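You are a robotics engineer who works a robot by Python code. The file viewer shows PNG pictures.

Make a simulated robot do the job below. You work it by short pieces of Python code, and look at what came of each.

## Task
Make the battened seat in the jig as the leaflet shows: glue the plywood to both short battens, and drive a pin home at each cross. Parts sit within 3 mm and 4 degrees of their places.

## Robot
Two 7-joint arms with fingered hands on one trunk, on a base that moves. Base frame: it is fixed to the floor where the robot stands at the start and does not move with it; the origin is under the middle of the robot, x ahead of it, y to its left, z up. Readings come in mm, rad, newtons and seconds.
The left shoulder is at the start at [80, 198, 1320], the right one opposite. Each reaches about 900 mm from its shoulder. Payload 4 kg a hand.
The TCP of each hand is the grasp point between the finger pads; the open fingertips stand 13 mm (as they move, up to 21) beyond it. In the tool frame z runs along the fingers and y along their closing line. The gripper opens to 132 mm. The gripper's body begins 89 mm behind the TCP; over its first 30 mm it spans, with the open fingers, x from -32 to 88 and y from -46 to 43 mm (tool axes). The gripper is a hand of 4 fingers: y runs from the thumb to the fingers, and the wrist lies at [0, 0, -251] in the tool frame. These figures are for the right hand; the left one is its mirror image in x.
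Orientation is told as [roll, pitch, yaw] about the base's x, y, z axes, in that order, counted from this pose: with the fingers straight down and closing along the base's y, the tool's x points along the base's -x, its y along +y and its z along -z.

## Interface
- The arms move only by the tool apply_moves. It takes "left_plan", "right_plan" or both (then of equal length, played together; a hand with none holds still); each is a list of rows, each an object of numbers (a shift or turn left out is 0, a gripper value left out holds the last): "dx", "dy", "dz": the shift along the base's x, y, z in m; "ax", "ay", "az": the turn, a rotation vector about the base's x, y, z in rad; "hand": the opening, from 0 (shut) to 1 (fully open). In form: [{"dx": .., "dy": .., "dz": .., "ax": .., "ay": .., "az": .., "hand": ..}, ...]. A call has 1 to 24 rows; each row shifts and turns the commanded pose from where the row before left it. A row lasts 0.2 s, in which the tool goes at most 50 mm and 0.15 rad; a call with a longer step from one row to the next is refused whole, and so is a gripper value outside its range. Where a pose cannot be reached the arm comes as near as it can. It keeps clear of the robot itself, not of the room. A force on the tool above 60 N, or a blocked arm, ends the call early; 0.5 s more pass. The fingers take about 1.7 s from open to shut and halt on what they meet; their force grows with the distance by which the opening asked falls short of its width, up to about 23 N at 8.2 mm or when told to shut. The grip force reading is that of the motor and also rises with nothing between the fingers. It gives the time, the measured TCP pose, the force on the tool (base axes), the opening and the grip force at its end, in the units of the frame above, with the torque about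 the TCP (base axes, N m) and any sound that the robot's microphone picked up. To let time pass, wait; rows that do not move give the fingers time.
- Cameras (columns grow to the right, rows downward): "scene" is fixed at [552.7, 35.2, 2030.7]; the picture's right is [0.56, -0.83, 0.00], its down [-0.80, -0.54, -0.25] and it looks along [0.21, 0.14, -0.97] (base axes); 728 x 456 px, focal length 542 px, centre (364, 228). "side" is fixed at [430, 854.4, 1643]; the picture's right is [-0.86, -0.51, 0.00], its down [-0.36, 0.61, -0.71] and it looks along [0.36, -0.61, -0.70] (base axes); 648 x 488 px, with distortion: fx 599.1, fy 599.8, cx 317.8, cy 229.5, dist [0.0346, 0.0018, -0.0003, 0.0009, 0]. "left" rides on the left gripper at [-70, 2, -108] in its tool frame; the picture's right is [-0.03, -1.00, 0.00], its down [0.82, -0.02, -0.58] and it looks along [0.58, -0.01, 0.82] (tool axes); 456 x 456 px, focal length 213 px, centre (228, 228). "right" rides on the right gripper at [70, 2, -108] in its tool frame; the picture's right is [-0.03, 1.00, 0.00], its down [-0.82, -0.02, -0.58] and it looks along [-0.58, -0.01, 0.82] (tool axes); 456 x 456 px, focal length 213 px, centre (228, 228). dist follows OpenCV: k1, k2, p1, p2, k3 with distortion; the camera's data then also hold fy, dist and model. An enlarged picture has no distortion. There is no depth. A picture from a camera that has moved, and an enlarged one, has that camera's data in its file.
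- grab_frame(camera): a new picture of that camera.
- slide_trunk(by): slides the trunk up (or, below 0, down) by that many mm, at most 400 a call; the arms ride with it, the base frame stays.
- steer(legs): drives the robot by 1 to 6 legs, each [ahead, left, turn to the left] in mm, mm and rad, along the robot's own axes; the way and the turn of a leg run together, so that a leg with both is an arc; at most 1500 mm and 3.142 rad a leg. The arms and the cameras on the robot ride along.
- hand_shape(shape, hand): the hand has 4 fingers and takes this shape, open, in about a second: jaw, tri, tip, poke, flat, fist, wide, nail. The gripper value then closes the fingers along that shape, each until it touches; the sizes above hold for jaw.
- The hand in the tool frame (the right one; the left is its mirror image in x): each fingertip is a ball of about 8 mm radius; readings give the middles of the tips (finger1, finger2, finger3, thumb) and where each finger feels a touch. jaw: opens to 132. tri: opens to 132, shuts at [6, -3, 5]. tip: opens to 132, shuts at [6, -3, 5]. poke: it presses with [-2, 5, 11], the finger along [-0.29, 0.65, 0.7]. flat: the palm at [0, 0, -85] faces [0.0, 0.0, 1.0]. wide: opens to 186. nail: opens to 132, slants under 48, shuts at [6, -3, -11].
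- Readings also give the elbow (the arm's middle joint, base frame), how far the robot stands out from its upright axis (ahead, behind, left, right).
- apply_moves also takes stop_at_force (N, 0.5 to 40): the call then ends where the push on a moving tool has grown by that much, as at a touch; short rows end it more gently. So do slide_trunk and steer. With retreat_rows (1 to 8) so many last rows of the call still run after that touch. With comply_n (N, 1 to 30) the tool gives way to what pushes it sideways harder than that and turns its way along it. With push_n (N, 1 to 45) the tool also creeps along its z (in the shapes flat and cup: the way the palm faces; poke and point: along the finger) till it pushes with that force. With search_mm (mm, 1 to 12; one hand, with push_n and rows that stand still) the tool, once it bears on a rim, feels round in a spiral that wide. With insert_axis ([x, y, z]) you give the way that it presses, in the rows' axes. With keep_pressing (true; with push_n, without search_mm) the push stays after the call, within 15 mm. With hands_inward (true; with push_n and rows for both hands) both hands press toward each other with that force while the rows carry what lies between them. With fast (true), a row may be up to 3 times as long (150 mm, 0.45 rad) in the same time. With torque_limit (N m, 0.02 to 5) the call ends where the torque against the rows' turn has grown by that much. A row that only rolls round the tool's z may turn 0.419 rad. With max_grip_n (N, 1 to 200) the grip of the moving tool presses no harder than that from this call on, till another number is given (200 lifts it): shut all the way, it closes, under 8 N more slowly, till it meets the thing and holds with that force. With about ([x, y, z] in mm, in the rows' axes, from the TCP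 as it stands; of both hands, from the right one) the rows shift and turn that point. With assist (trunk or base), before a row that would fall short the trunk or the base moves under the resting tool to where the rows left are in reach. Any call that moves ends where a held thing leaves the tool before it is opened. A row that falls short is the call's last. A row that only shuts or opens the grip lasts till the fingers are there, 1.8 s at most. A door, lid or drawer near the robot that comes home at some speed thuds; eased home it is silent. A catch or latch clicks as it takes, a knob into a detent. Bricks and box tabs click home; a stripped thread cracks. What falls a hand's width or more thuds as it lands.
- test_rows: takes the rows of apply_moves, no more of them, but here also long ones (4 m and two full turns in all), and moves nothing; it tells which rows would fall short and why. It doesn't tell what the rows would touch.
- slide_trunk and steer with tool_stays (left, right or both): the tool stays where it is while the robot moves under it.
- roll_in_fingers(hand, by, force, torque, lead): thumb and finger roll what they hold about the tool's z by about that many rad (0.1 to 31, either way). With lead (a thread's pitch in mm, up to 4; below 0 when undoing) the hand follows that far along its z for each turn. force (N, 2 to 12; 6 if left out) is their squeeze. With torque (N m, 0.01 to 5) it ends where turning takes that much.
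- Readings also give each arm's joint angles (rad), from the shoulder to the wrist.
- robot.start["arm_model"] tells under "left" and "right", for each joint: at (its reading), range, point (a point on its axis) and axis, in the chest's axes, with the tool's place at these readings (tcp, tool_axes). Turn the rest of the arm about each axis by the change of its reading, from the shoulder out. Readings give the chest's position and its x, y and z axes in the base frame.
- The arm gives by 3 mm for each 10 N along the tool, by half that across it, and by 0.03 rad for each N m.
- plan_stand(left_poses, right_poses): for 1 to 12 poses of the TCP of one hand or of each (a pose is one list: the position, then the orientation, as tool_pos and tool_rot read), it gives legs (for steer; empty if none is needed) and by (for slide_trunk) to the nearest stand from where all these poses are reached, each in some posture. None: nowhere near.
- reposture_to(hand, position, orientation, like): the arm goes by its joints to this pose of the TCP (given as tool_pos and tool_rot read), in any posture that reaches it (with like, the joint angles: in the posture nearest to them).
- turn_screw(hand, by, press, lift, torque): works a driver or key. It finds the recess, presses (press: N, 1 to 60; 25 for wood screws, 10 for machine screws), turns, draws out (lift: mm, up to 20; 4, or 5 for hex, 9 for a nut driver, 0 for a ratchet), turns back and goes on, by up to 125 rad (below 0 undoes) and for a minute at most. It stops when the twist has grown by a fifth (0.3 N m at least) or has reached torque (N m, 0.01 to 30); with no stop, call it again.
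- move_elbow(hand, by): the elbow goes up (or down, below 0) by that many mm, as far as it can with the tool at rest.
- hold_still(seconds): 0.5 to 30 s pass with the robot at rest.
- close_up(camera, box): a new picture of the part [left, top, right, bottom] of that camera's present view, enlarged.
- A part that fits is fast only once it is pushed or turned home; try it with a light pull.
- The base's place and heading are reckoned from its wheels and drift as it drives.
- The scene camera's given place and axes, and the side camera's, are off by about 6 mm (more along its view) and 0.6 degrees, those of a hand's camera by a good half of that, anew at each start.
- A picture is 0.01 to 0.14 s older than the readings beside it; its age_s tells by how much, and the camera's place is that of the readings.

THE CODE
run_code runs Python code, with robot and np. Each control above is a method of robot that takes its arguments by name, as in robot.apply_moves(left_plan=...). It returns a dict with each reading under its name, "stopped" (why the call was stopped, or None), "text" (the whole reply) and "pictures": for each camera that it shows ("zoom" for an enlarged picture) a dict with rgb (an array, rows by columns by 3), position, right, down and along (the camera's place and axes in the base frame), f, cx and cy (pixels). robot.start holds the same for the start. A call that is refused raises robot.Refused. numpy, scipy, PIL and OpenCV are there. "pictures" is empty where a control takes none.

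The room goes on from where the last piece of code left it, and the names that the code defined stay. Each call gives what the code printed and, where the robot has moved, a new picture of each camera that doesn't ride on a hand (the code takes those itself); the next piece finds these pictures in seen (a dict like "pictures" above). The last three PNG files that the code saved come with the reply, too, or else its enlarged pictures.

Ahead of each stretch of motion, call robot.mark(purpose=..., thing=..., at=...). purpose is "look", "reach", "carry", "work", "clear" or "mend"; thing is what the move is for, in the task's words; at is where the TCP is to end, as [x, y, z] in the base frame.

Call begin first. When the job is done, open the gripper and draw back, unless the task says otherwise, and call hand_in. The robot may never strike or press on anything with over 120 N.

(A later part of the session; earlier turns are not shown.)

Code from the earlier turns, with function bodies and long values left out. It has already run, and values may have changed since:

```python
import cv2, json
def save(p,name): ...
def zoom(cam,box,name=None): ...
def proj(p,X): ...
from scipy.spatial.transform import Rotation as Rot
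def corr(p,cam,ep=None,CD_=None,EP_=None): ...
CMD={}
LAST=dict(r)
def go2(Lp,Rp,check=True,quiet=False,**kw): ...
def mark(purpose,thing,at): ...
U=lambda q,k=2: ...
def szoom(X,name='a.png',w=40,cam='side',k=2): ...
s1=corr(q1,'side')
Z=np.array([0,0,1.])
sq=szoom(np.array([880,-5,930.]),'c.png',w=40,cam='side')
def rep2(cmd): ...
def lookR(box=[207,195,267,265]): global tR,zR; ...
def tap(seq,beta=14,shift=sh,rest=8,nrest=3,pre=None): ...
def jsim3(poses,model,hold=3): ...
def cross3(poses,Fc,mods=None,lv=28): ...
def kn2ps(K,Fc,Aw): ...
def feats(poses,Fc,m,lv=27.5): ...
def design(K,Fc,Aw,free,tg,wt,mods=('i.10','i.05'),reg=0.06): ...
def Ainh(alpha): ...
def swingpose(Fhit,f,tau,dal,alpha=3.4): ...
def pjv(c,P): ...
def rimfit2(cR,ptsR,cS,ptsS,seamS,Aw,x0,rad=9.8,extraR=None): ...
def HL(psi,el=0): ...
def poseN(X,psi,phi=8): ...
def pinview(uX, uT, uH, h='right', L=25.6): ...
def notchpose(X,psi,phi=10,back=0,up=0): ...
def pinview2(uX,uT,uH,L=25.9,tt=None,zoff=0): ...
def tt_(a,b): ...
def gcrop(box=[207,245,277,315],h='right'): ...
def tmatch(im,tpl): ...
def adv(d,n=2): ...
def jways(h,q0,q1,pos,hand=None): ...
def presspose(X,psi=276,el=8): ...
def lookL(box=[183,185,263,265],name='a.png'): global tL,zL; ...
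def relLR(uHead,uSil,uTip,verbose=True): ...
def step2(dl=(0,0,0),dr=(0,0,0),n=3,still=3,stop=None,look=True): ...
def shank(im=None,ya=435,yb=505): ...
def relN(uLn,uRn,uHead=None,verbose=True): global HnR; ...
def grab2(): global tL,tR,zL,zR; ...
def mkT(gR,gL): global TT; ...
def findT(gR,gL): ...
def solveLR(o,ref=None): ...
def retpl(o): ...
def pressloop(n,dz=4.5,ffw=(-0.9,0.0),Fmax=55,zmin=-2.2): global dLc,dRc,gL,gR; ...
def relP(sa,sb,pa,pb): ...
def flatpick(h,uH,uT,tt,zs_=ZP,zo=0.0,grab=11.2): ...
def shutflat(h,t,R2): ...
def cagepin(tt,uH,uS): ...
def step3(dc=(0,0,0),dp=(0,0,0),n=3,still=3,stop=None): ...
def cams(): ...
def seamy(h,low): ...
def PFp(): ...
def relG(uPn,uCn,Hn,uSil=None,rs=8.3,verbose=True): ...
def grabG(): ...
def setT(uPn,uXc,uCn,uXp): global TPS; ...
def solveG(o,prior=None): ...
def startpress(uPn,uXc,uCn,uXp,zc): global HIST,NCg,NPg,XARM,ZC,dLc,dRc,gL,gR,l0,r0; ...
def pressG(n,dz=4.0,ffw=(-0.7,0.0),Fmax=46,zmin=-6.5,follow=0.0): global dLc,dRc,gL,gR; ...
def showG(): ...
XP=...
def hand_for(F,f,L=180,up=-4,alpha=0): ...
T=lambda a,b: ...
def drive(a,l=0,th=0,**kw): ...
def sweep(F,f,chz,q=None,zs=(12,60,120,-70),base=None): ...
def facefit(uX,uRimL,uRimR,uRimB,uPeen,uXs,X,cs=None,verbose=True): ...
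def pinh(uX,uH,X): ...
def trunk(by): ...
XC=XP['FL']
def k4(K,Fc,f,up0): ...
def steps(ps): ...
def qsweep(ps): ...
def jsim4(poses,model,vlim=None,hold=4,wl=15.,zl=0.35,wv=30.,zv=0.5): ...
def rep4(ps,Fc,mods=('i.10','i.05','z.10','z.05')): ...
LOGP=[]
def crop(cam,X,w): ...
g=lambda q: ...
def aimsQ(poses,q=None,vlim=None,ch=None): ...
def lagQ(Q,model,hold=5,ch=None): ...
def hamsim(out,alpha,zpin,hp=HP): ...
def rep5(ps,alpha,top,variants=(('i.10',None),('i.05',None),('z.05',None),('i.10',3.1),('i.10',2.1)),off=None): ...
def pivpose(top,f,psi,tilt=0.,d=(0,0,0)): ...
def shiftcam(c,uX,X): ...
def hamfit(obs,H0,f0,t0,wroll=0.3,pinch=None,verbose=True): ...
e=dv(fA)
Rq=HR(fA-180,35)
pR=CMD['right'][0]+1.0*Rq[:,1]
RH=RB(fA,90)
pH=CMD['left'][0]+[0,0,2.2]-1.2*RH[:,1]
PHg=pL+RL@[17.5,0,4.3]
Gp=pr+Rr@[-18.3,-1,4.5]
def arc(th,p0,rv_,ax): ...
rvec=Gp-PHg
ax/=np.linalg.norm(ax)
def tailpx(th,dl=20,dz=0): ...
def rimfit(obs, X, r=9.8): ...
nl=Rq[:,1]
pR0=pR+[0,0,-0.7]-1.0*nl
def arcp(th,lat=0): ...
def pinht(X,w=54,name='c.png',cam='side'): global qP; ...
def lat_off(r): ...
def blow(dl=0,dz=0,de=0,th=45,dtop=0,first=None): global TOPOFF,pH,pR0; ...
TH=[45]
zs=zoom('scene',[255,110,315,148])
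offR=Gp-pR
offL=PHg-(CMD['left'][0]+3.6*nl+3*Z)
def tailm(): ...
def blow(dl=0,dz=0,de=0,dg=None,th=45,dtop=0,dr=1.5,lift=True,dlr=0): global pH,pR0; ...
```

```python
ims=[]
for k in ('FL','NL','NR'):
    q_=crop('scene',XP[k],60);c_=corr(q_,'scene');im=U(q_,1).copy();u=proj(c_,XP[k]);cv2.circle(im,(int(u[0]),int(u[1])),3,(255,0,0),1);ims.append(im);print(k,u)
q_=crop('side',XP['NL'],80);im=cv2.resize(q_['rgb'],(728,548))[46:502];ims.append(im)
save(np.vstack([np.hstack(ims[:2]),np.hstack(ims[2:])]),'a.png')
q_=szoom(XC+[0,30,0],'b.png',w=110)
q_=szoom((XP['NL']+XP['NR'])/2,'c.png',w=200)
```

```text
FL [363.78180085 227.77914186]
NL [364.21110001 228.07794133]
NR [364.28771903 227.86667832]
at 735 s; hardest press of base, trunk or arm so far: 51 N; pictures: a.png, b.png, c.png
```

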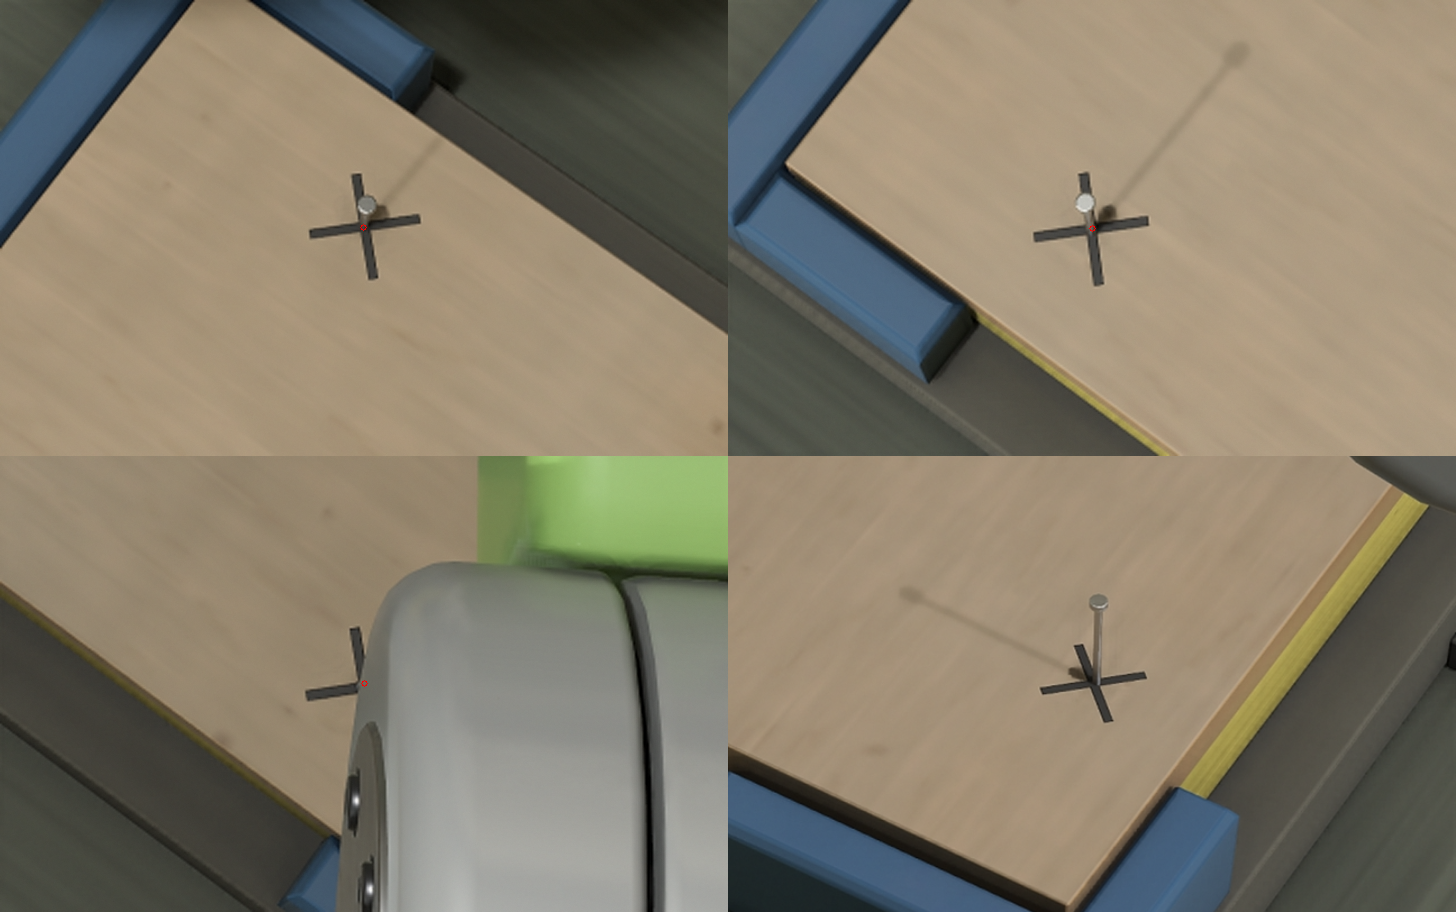

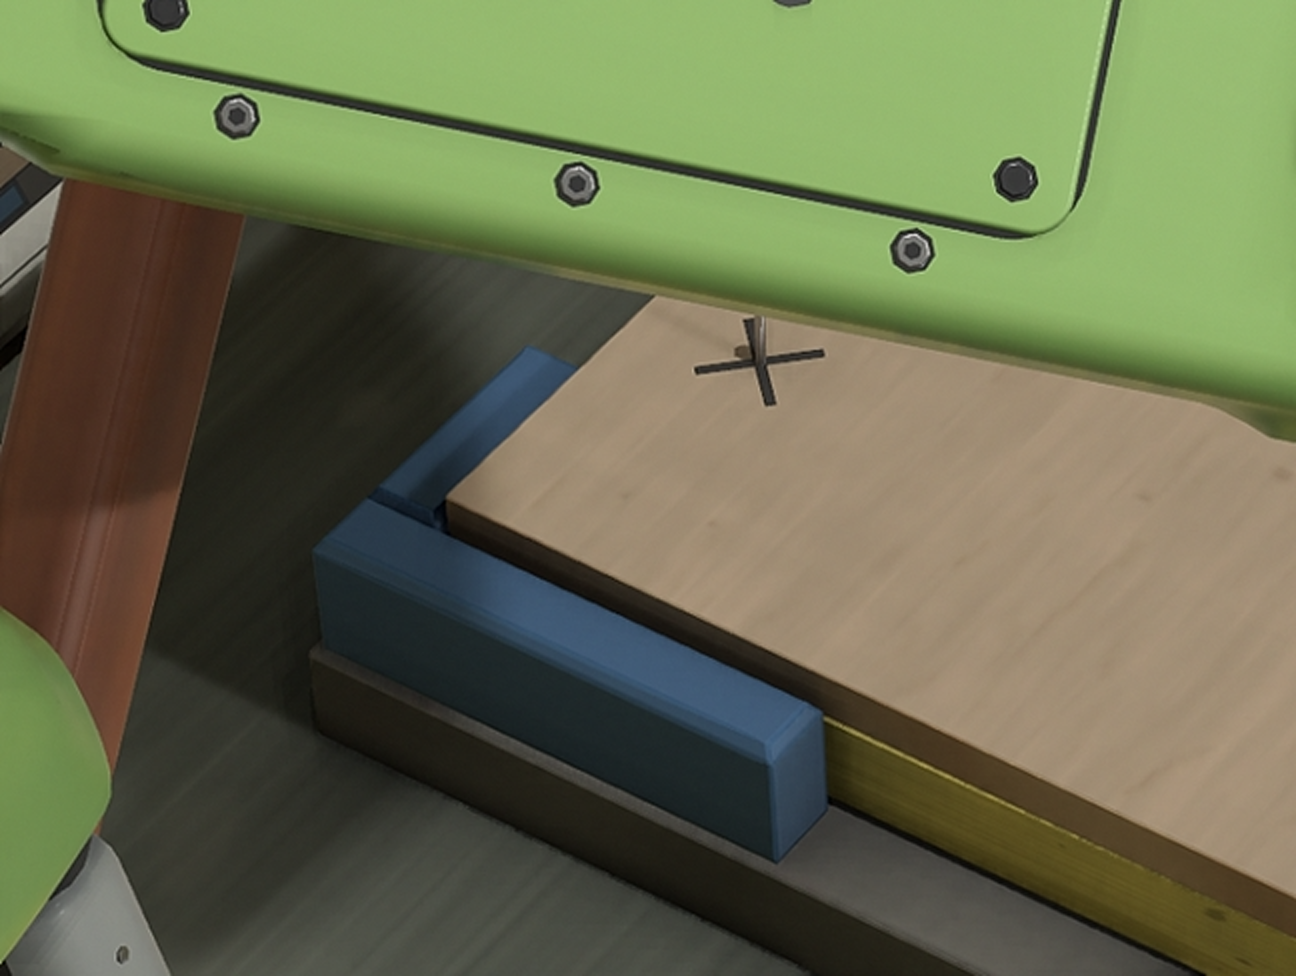

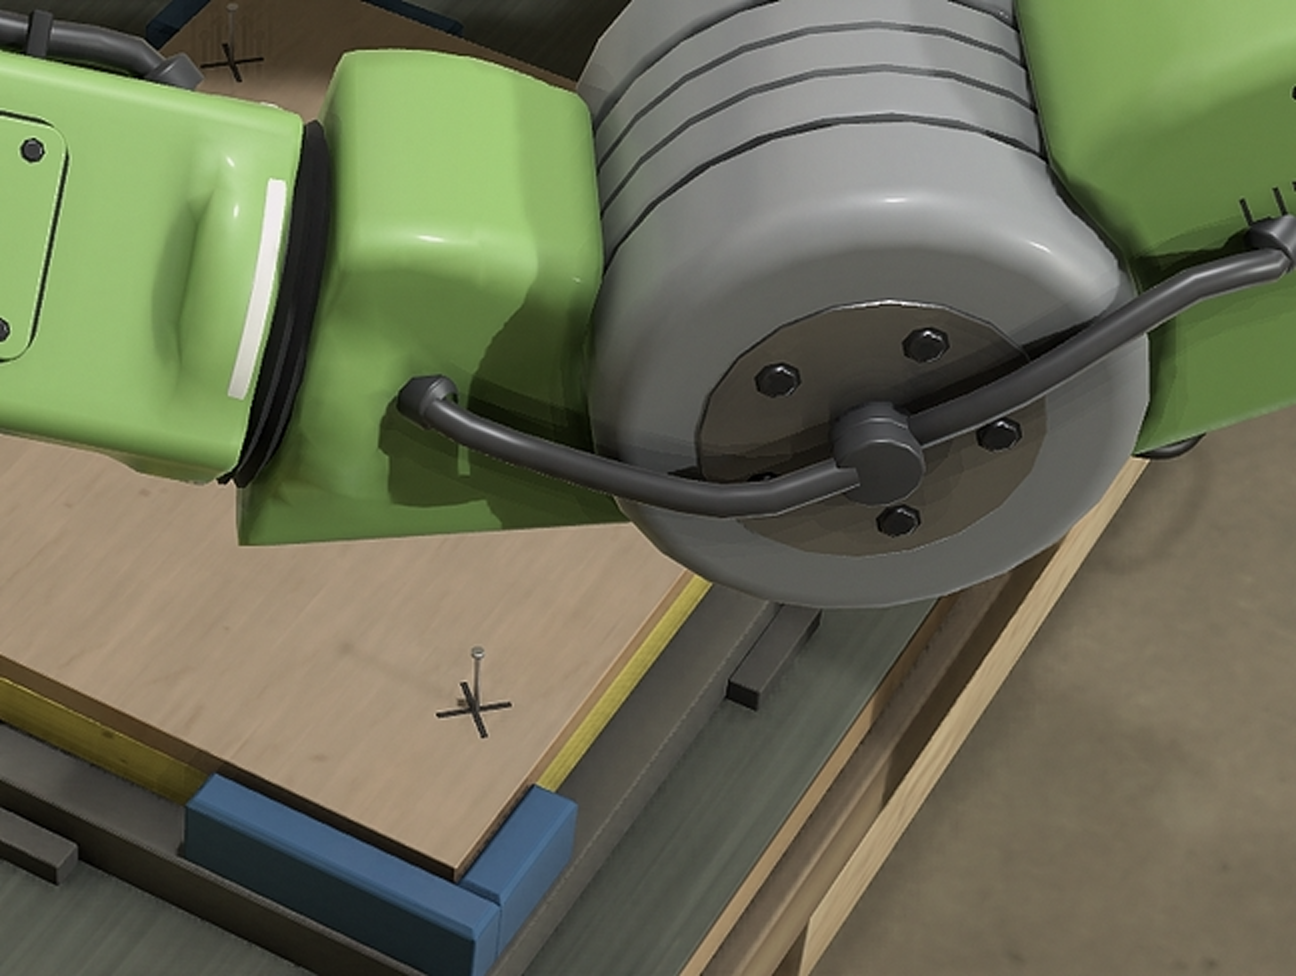

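```python
q_=szoom(np.array([835,246,897.]),'a.png',w=45)
q_=szoom(np.array([745,250,897.]),'b.png',w=45)
q_=szoom(np.array([668,170,900.]),'c.png',w=45)
```

```text
at 735 s; hardest press of base, trunk or arm so far: 51 N; pictures: a.png, b.png, c.png
```

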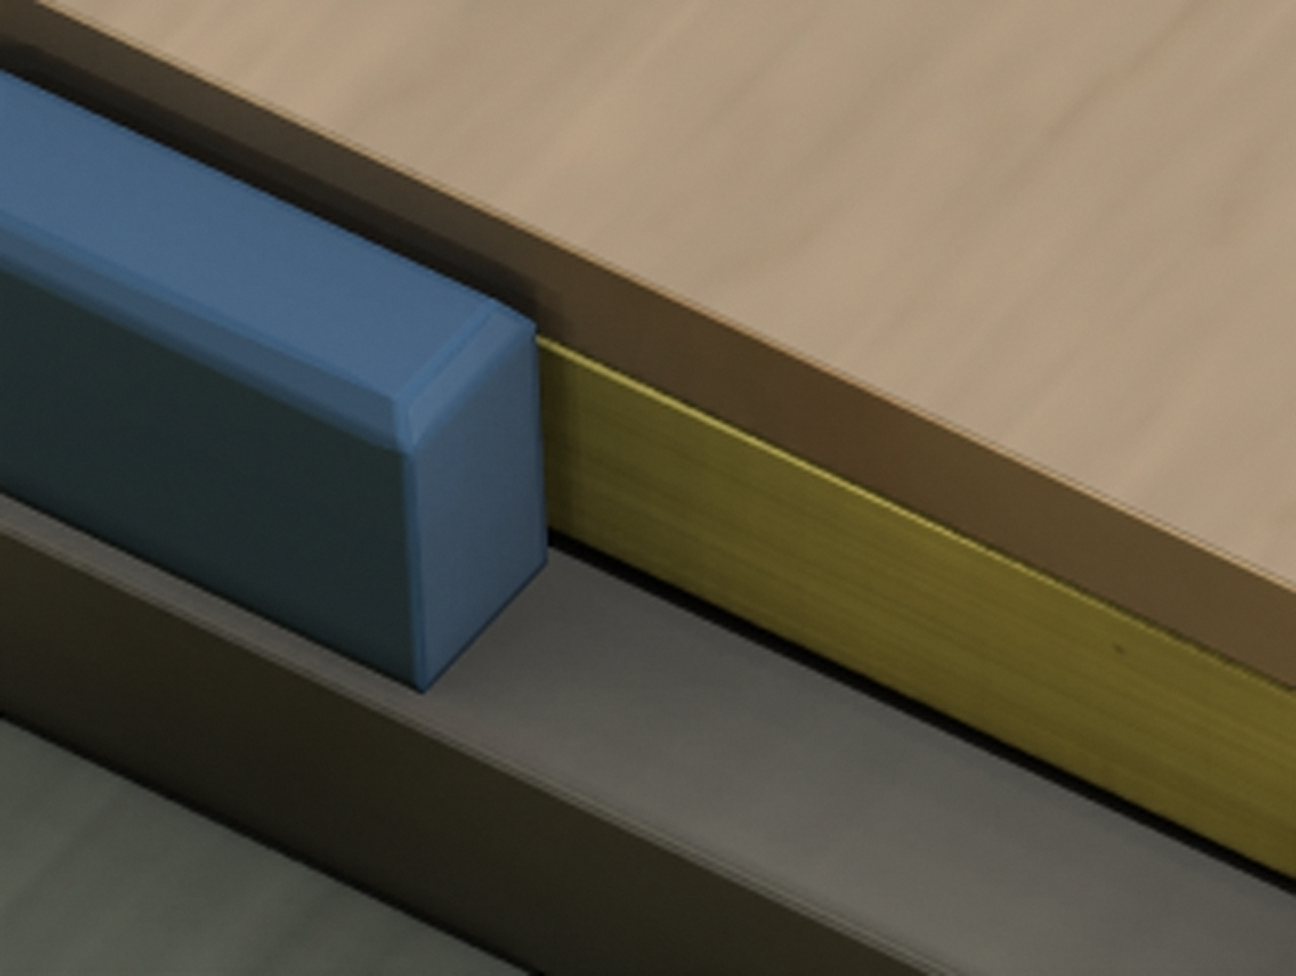

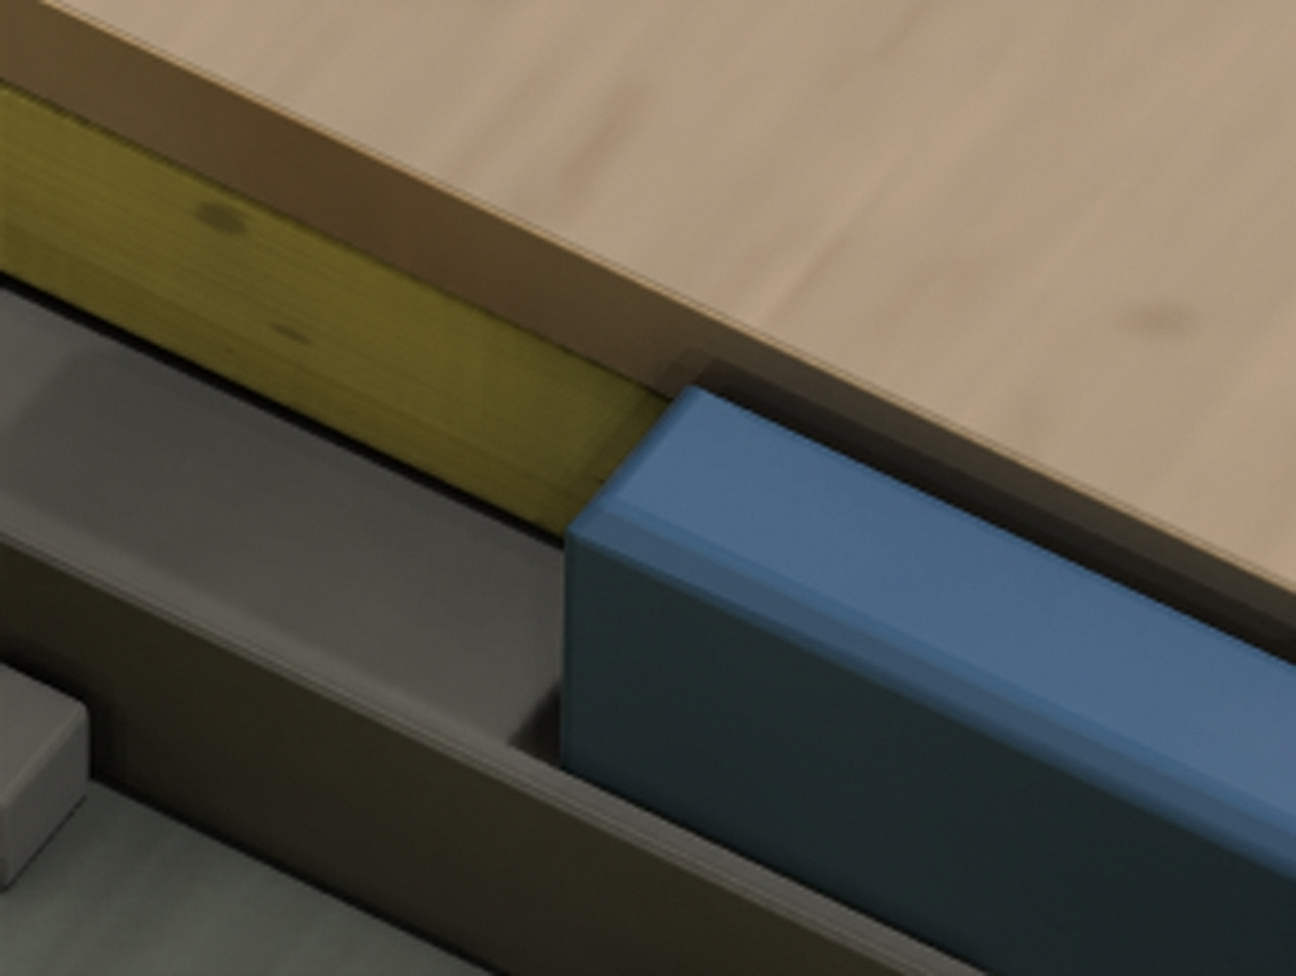

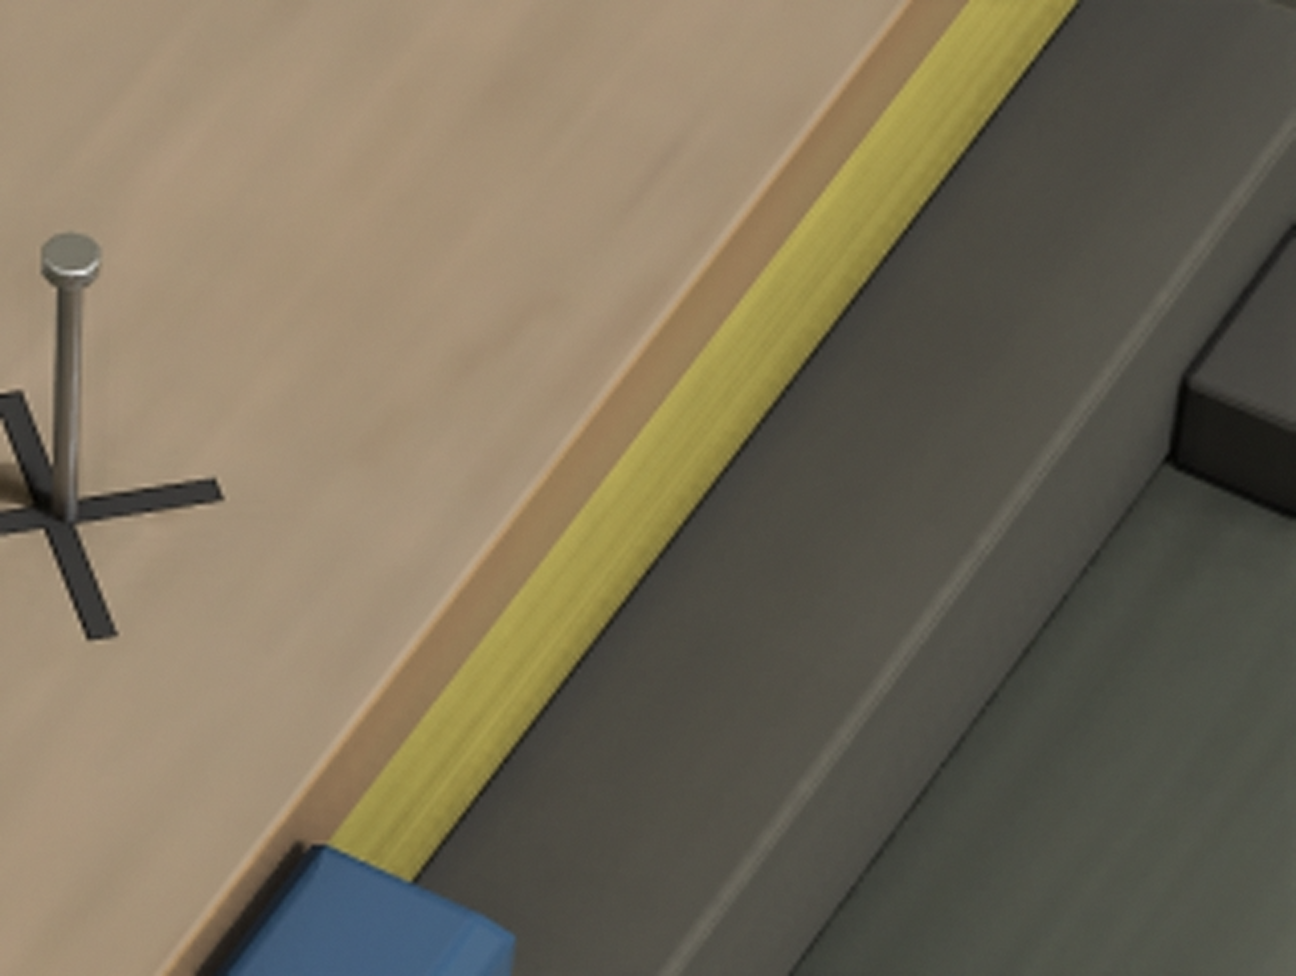

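```python
def allpics():
    out={}
    def rec(n,v,d):
        if isinstance(v,dict):
            if 'rgb' in v and 'position' in v: out[n]=v
            elif d<3:
                for k,w in v.items(): rec(n+'.'+str(k),w,d+1)
        elif isinstance(v,(list,tuple)) and d<3 and len(v)<60:
            for i,w in enumerate(v): rec(n+'[%d]'%i,w,d+1)
    for n,v in list(globals().items()):
        if not n.startswith('_'): rec(n,v,0)
    return out
AP=allpics()
for n,v in AP.items():
    if np.linalg.norm(np.array(v['position'])-[430,854.4,1643])<15:
        c_=corr(v,'side') if np.linalg.norm(np.array(v['position'])-[430,854.4,1643])<0.5 else v
        H_,W_=v['rgb'].shape[:2]
        print(n,round(v['f']),[k for k in XP if (0<proj(c_,XP[k])[0]<W_ and 0<proj(c_,XP[k])[1]<H_)])
q_=szoom(XP['FR']+[0,0,5],'a.png',w=54)
print(proj(corr(q_,'side'),XP['FR'])*2)
```

```text
seen.side 599 ['FL', 'FR', 'NL', 'NR']
p 599 ['FL', 'FR', 'NL', 'NR']
S0.side 599 ['FL', 'FR', 'NL', 'NR']
sc 8624 ['FR']
M1 2926 ['FL']
items[0][1] 3595 ['FL', 'FR', 'NL', 'NR']
items[1][1] 3595 ['FL', 'FR', 'NL', 'NR']
items[2][1] 3595 ['FL', 'FR', 'NL', 'NR']
items[3][1] 3595 ['FL', 'FR', 'NL', 'NR']
items[4][1] 3595 ['FL', 'FR', 'NL', 'NR']
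items[5][1] 3595 ['FL', 'FR', 'NL', 'NR']
items[6][1] 3595 ['FL', 'FR', 'NL', 'NR']
items[7][1] 3595 ['FL', 'FR', 'NL', 'NR']
items[8][1] 3595 ['FL', 'FR', 'NL', 'NR']
items[9][1] 3595 ['FL', 'FR', 'NL', 'NR']
items[10][1] 3595 ['FL', 'FR', 'NL', 'NR']
items[11][1] 3595 ['FL', 'FR', 'NL', 'NR']
qs 2988 ['FL']
zp 5877 []
C1 3595 ['FL', 'FR', 'NL', 'NR']
cd 599 ['FL', 'FR', 'NL', 'NR']
ST.pictures.side 599 ['FL', 'FR', 'NL', 'NR']
q 3880 ['FL']
qb 7771 ['NL']
M1b 3595 ['FL', 'FR', 'NL', 'NR']
cS 3880 []
cD 2044 ['FL']
Zs 4520 []
zs2 3882 ['FL']
sc1 3684 []
obs[4][0] 2044 ['FL']
sc2 9017 []
q2 7182 ['FL']
s1 3889 ['FR']
sq 9017 ['FR']
sc_ 9017 ['FR']
c1 7182 ['FL']
qc_ 2988 ['FL']
old 1944 ['FL']
zsd 4860 []
LOGP[0][3] 7194 ['FL']
LOGP[1][3] 7194 ['FR']
LOGP[2][3] 7198 ['NL']
LOGP[3][3] 7183 ['NR']
new 1944 ['FL']
qS 3880 ['FL']
q3 6477 []
qP 7194 ['FL']
q_ 8631 ['NL']
[647.20940872 535.48789843]
at 735 s; hardest press of base, trunk or arm so far: 51 N; pictures: a.png
```

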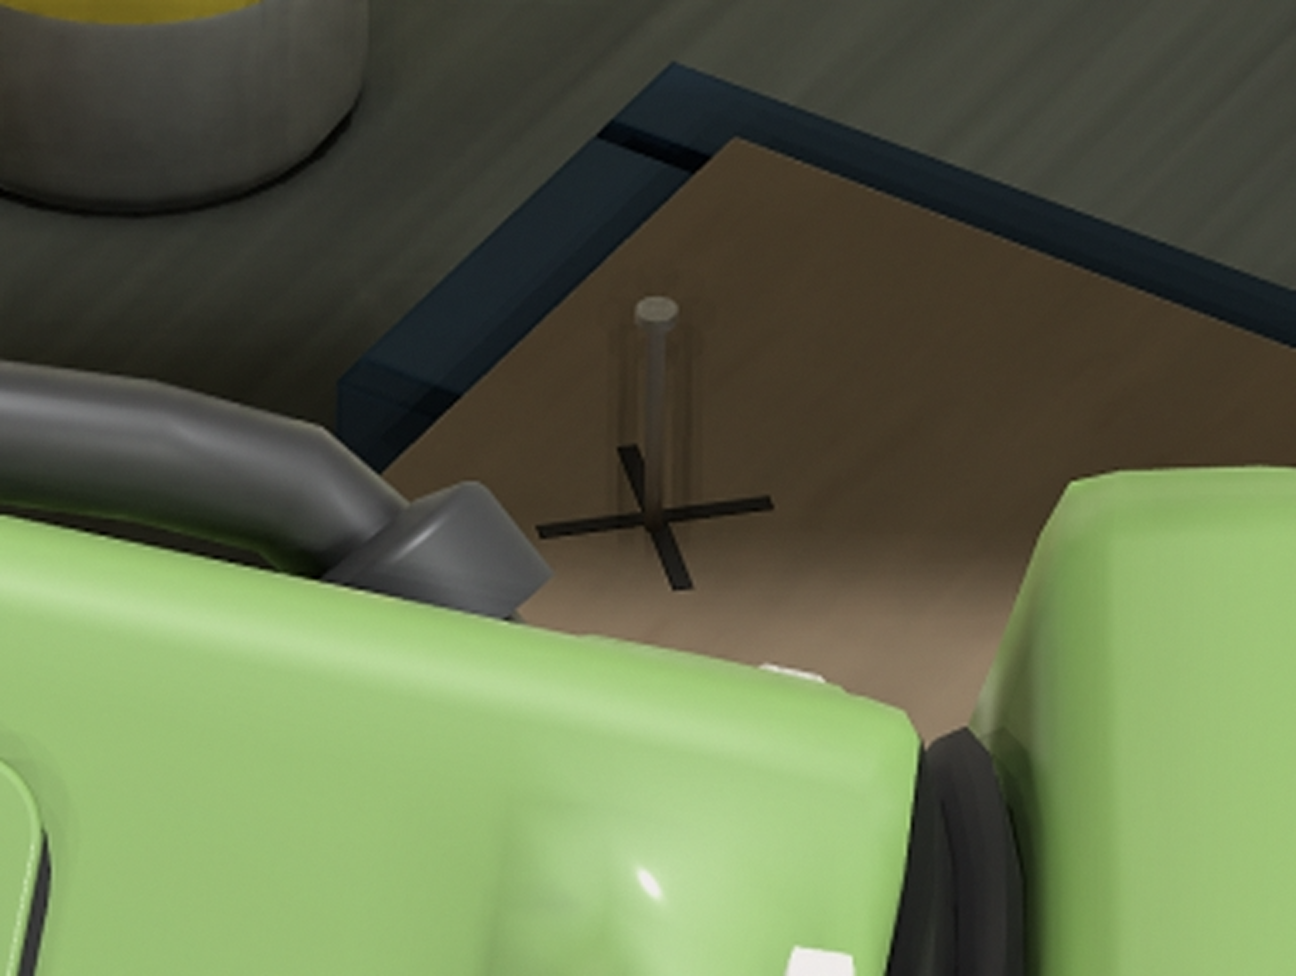

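```python
def samebox(ref,cam='side'):
    p0=robot.grab_frame(camera=cam)['pictures'][cam];H_,W_=ref['rgb'].shape[:2]
    return p0
print([(l[0],l[1],l[2]) for l in LOGP])
print({k:v for k,v in LOGP[1][3].items() if k!='rgb'})
def cmpc(ref,k):
    cr=corr(ref,'side');ur=proj(cr,XP[k]);new=crop('side',XP[k]+[0,0,11],54);cn=corr(new,'side')
    # warp the new picture into the reference view
    H_,W_=ref['rgb'].shape[:2];uu,vv=np.meshgrid(np.arange(W_)+.5,np.arange(H_)+.5)
    d=np.array(cr['along'])+((uu-cr['cx'])/cr['f'])[...,None]*np.array(cr['right'])+((vv-cr['cy'])/cr['f'])[...,None]*np.array(cr['down'])
    m=(proj(cn,np.array(cr['position'])+1000*d)-.5).astype(np.float32);w=cv2.remap(new['rgb'],m[...,0],m[...,1],cv2.INTER_LINEAR)
    return np.hstack([ref['rgb'],w])
save(np.vstack([cmpc(LOGP[1][3],'FR'),cmpc(LOGP[2][3],'NL')]),'a.png')
save(np.vstack([cmpc(LOGP[0][3],'FL'),cmpc(LOGP[3][3],'NR')]),'b.png')
```

```text
[('FL', 'side', 699.8), ('FR', 'side', 699.8), ('NL', 'side', 699.8), ('NR', 'side', 699.8), ('FL', 'right', 699.8)]
{'position': array([ 430. ,  854.4, 1643. ]), 'right': array([-0.8616, -0.5075,  0.    ]), 'down': array([-0.3575,  0.6069, -0.7099]), 'along': array([ 0.3603, -0.6117, -0.7043]), 'f': 7193.7, 'cx': 66.5, 'cy': 1315.5, 'age_s': 0.073}
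at 735 s; hardest press of base, trunk or arm so far: 51 N; pictures: a.png, b.png
```

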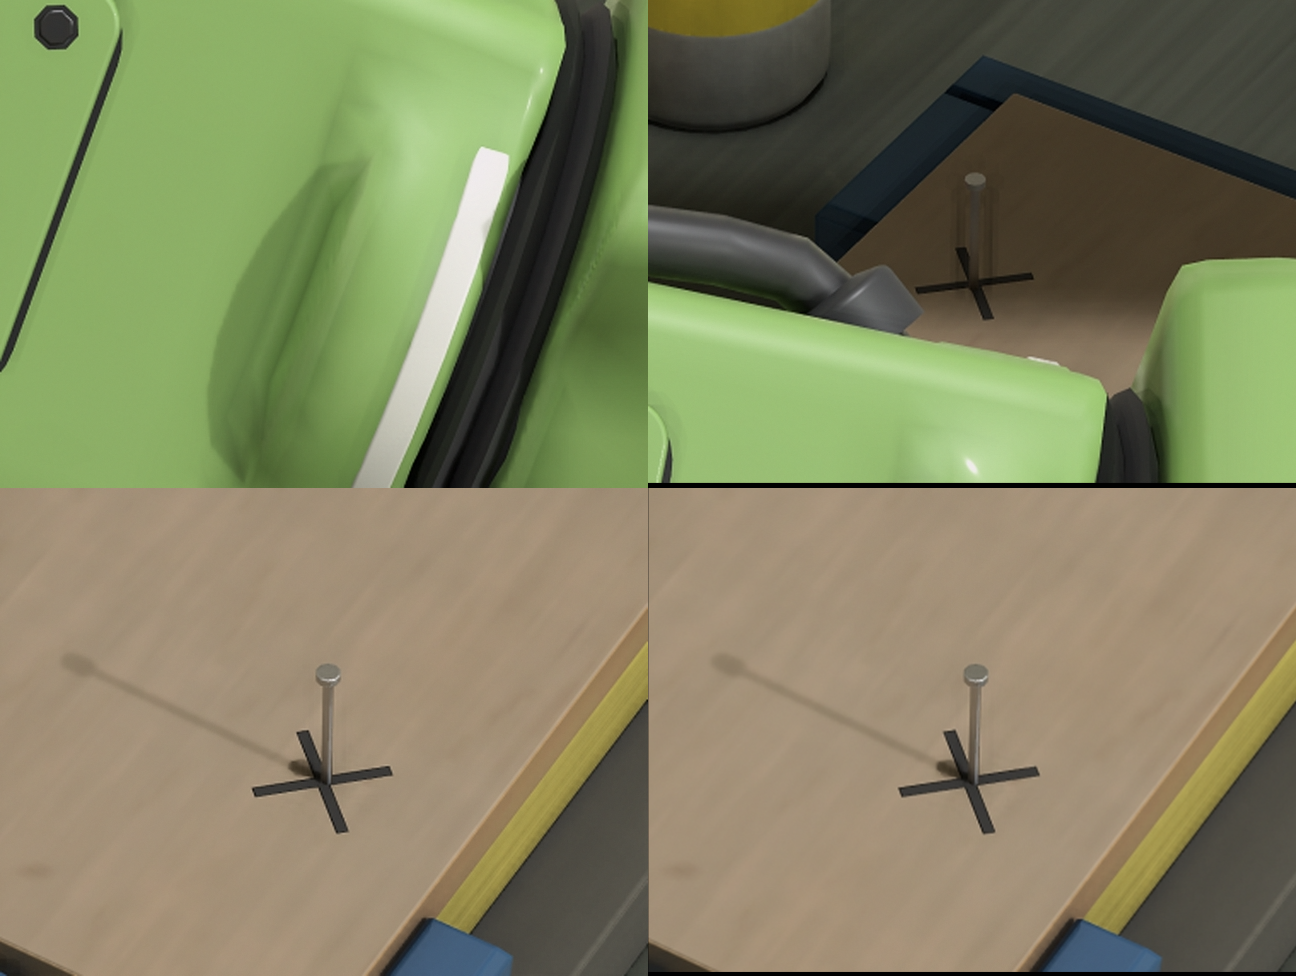

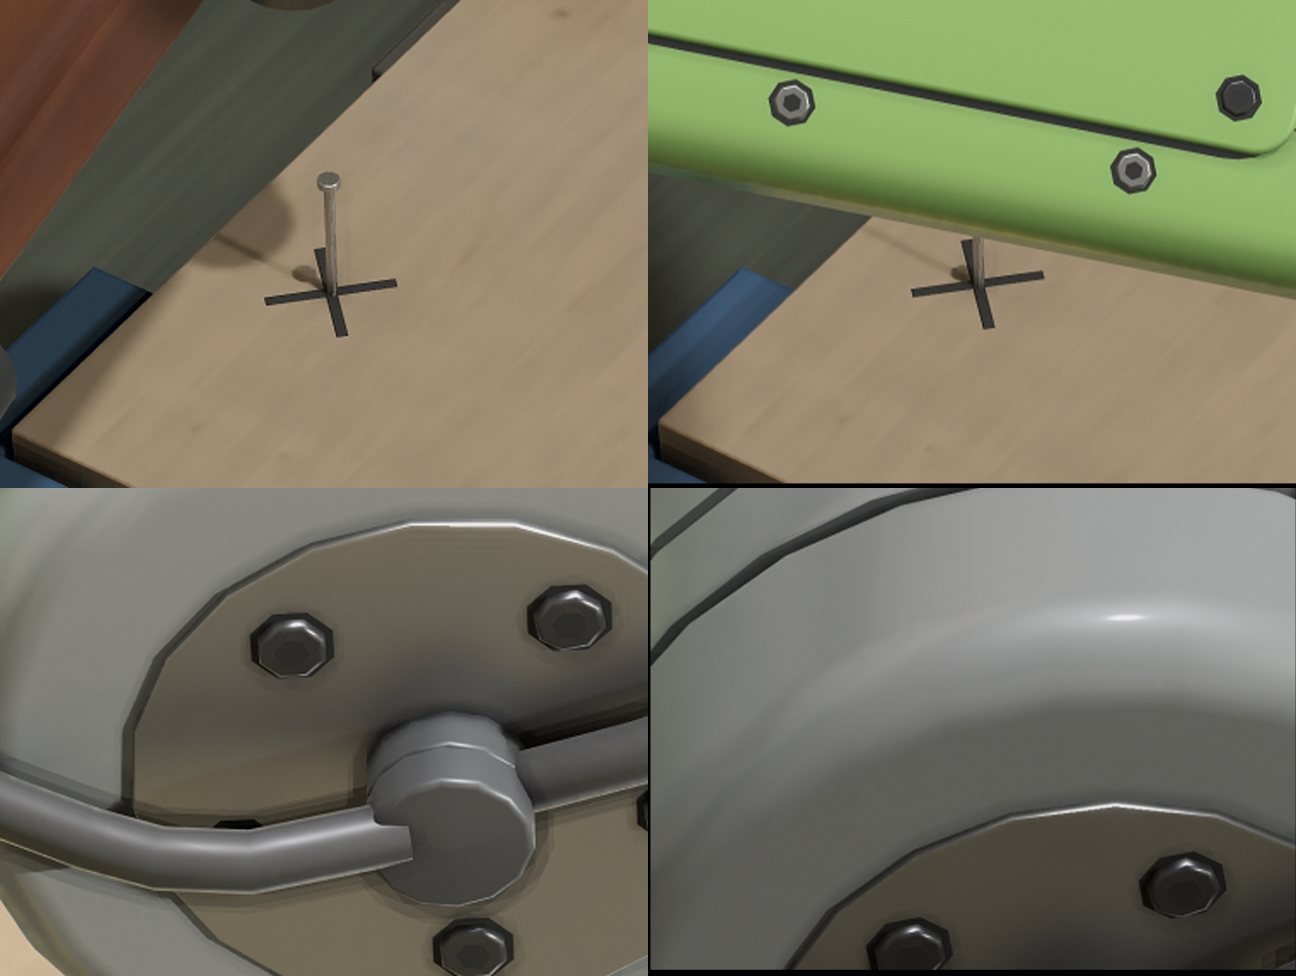

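```python
save(np.vstack([cmpc(sq,'FR'),cmpc(s1,'FR')]),'a.png')
lookR([108,250,348,456])
q_=szoom(XC+[20,-80,0],'c.png',w=70,cam='scene')
```

```text
at 735 s; hardest press of base, trunk or arm so far: 51 N; pictures: a.png, b.png, c.png
```

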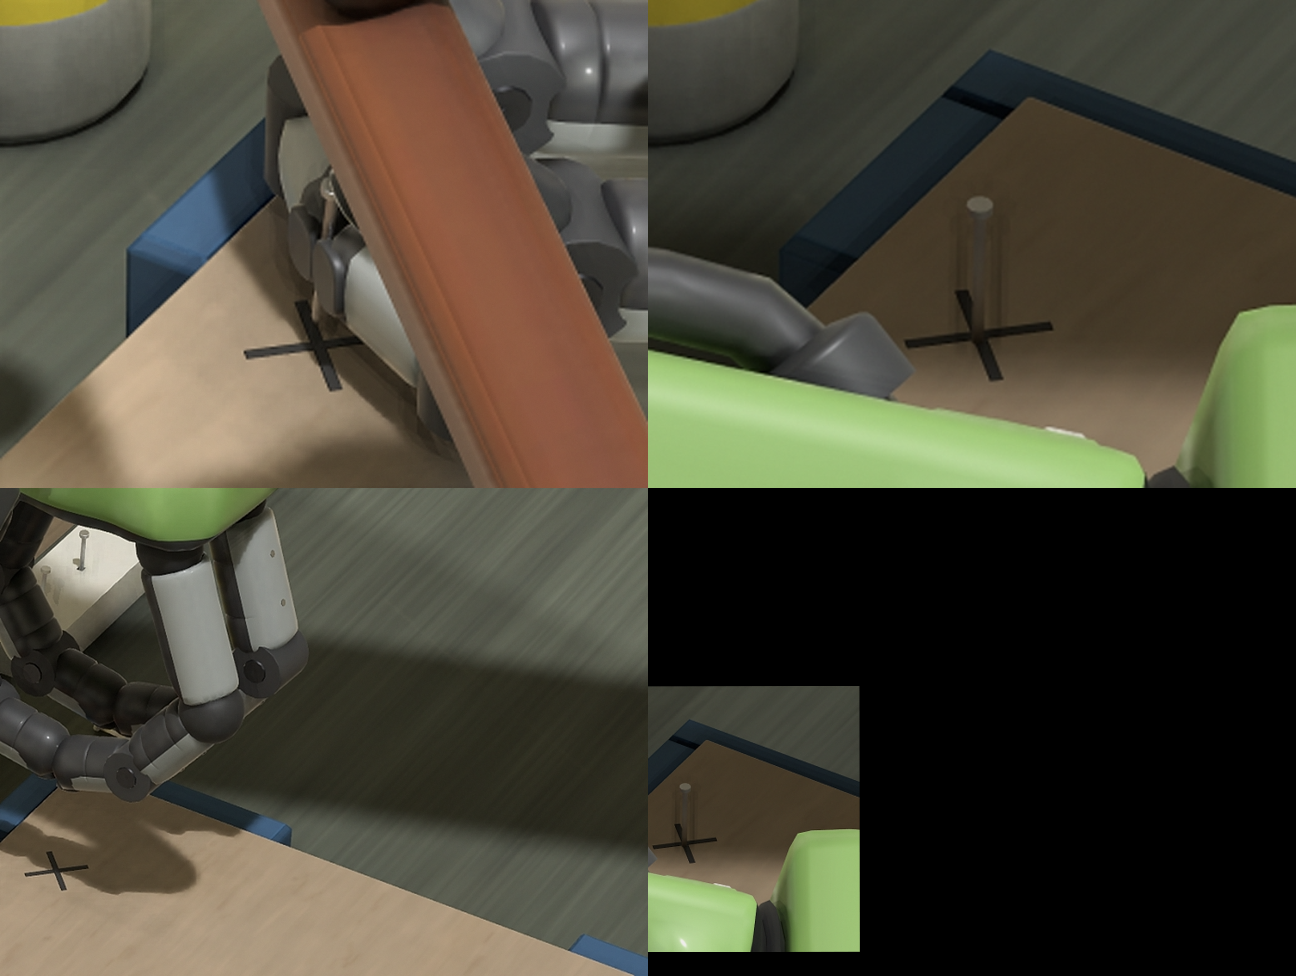

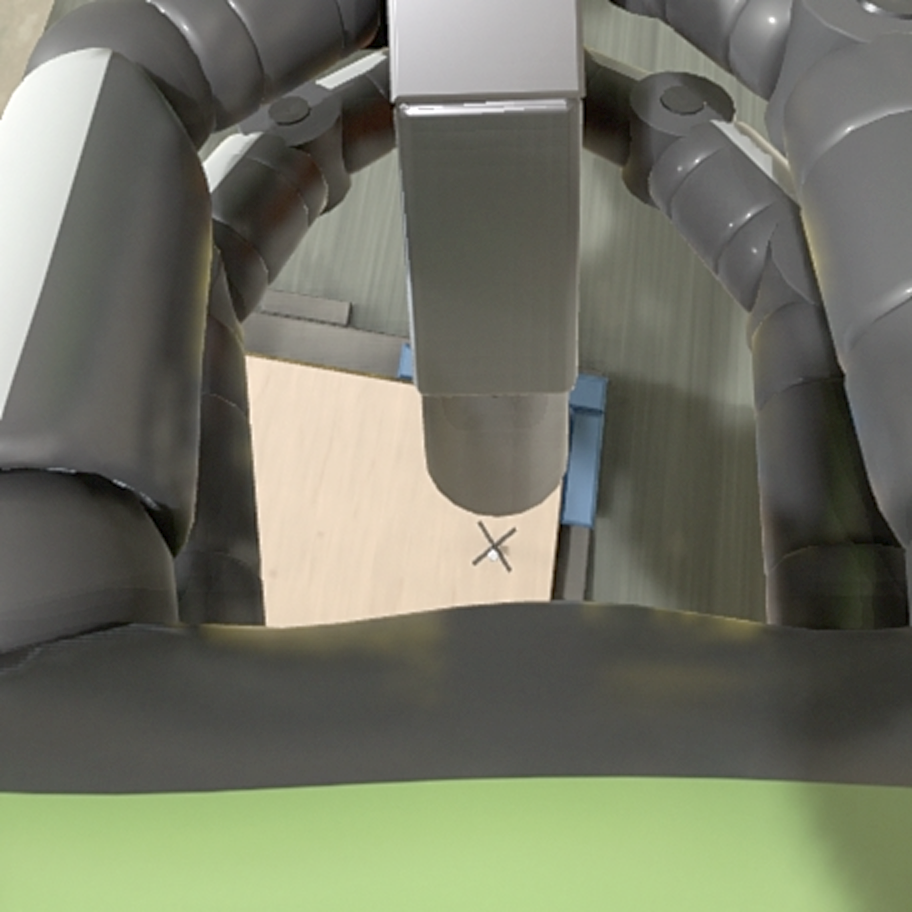

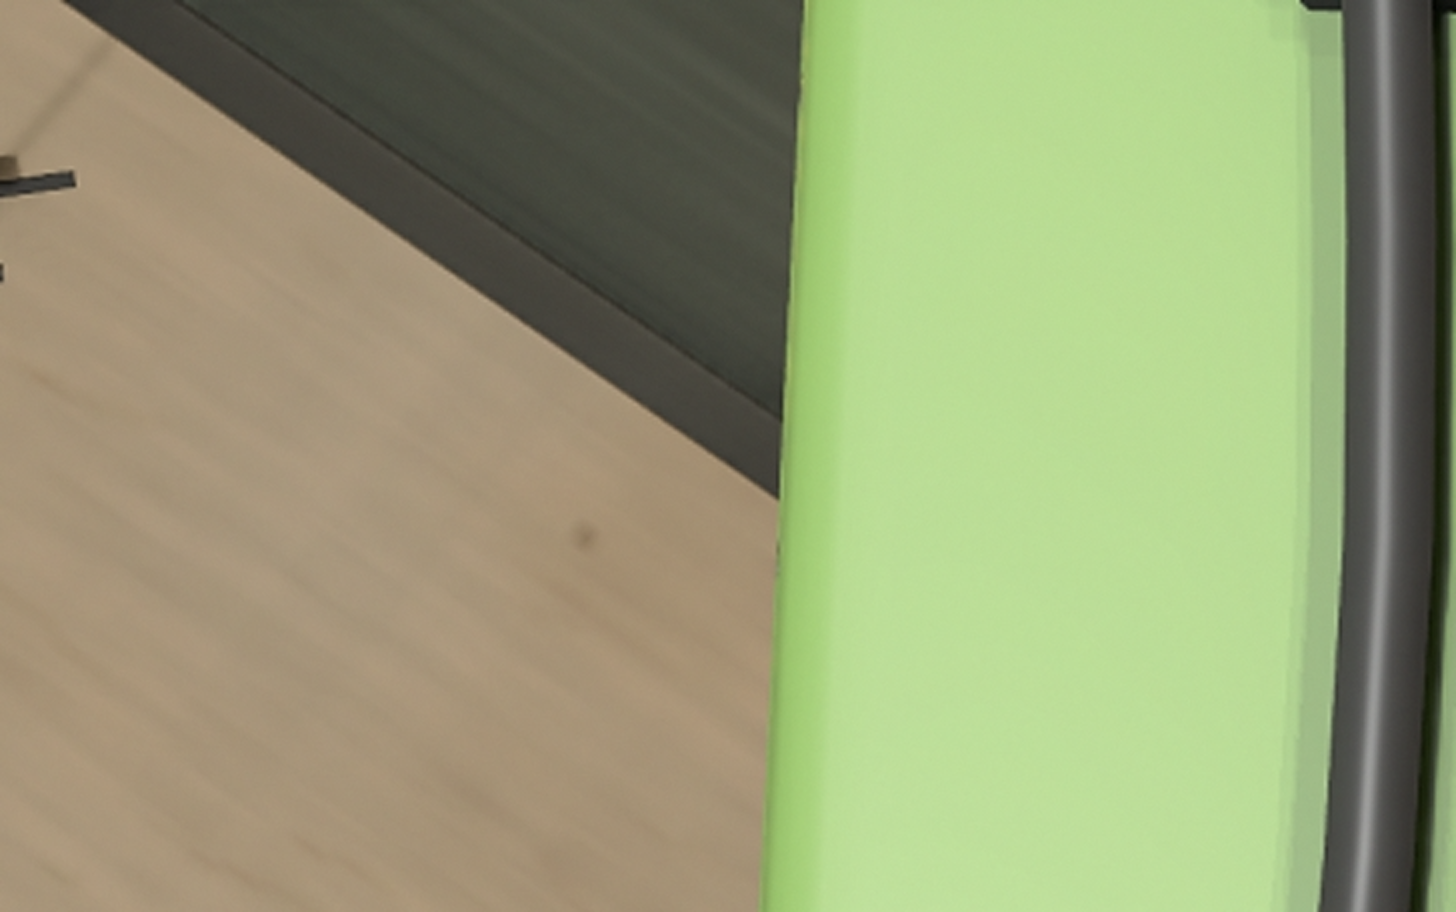

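```python
lookR([218,350,268,400])
q_=szoom(XC+[0,0,8],'c.png',w=30,cam='scene')
print(LAST['left_contact_force'],LAST['right_contact_force'])
```

```text
[-0.9, 0.6, 1.5] [0.2, -0.5, -2.7]
at 735 s; hardest press of base, trunk or arm so far: 51 N; pictures: b.png, c.png
```

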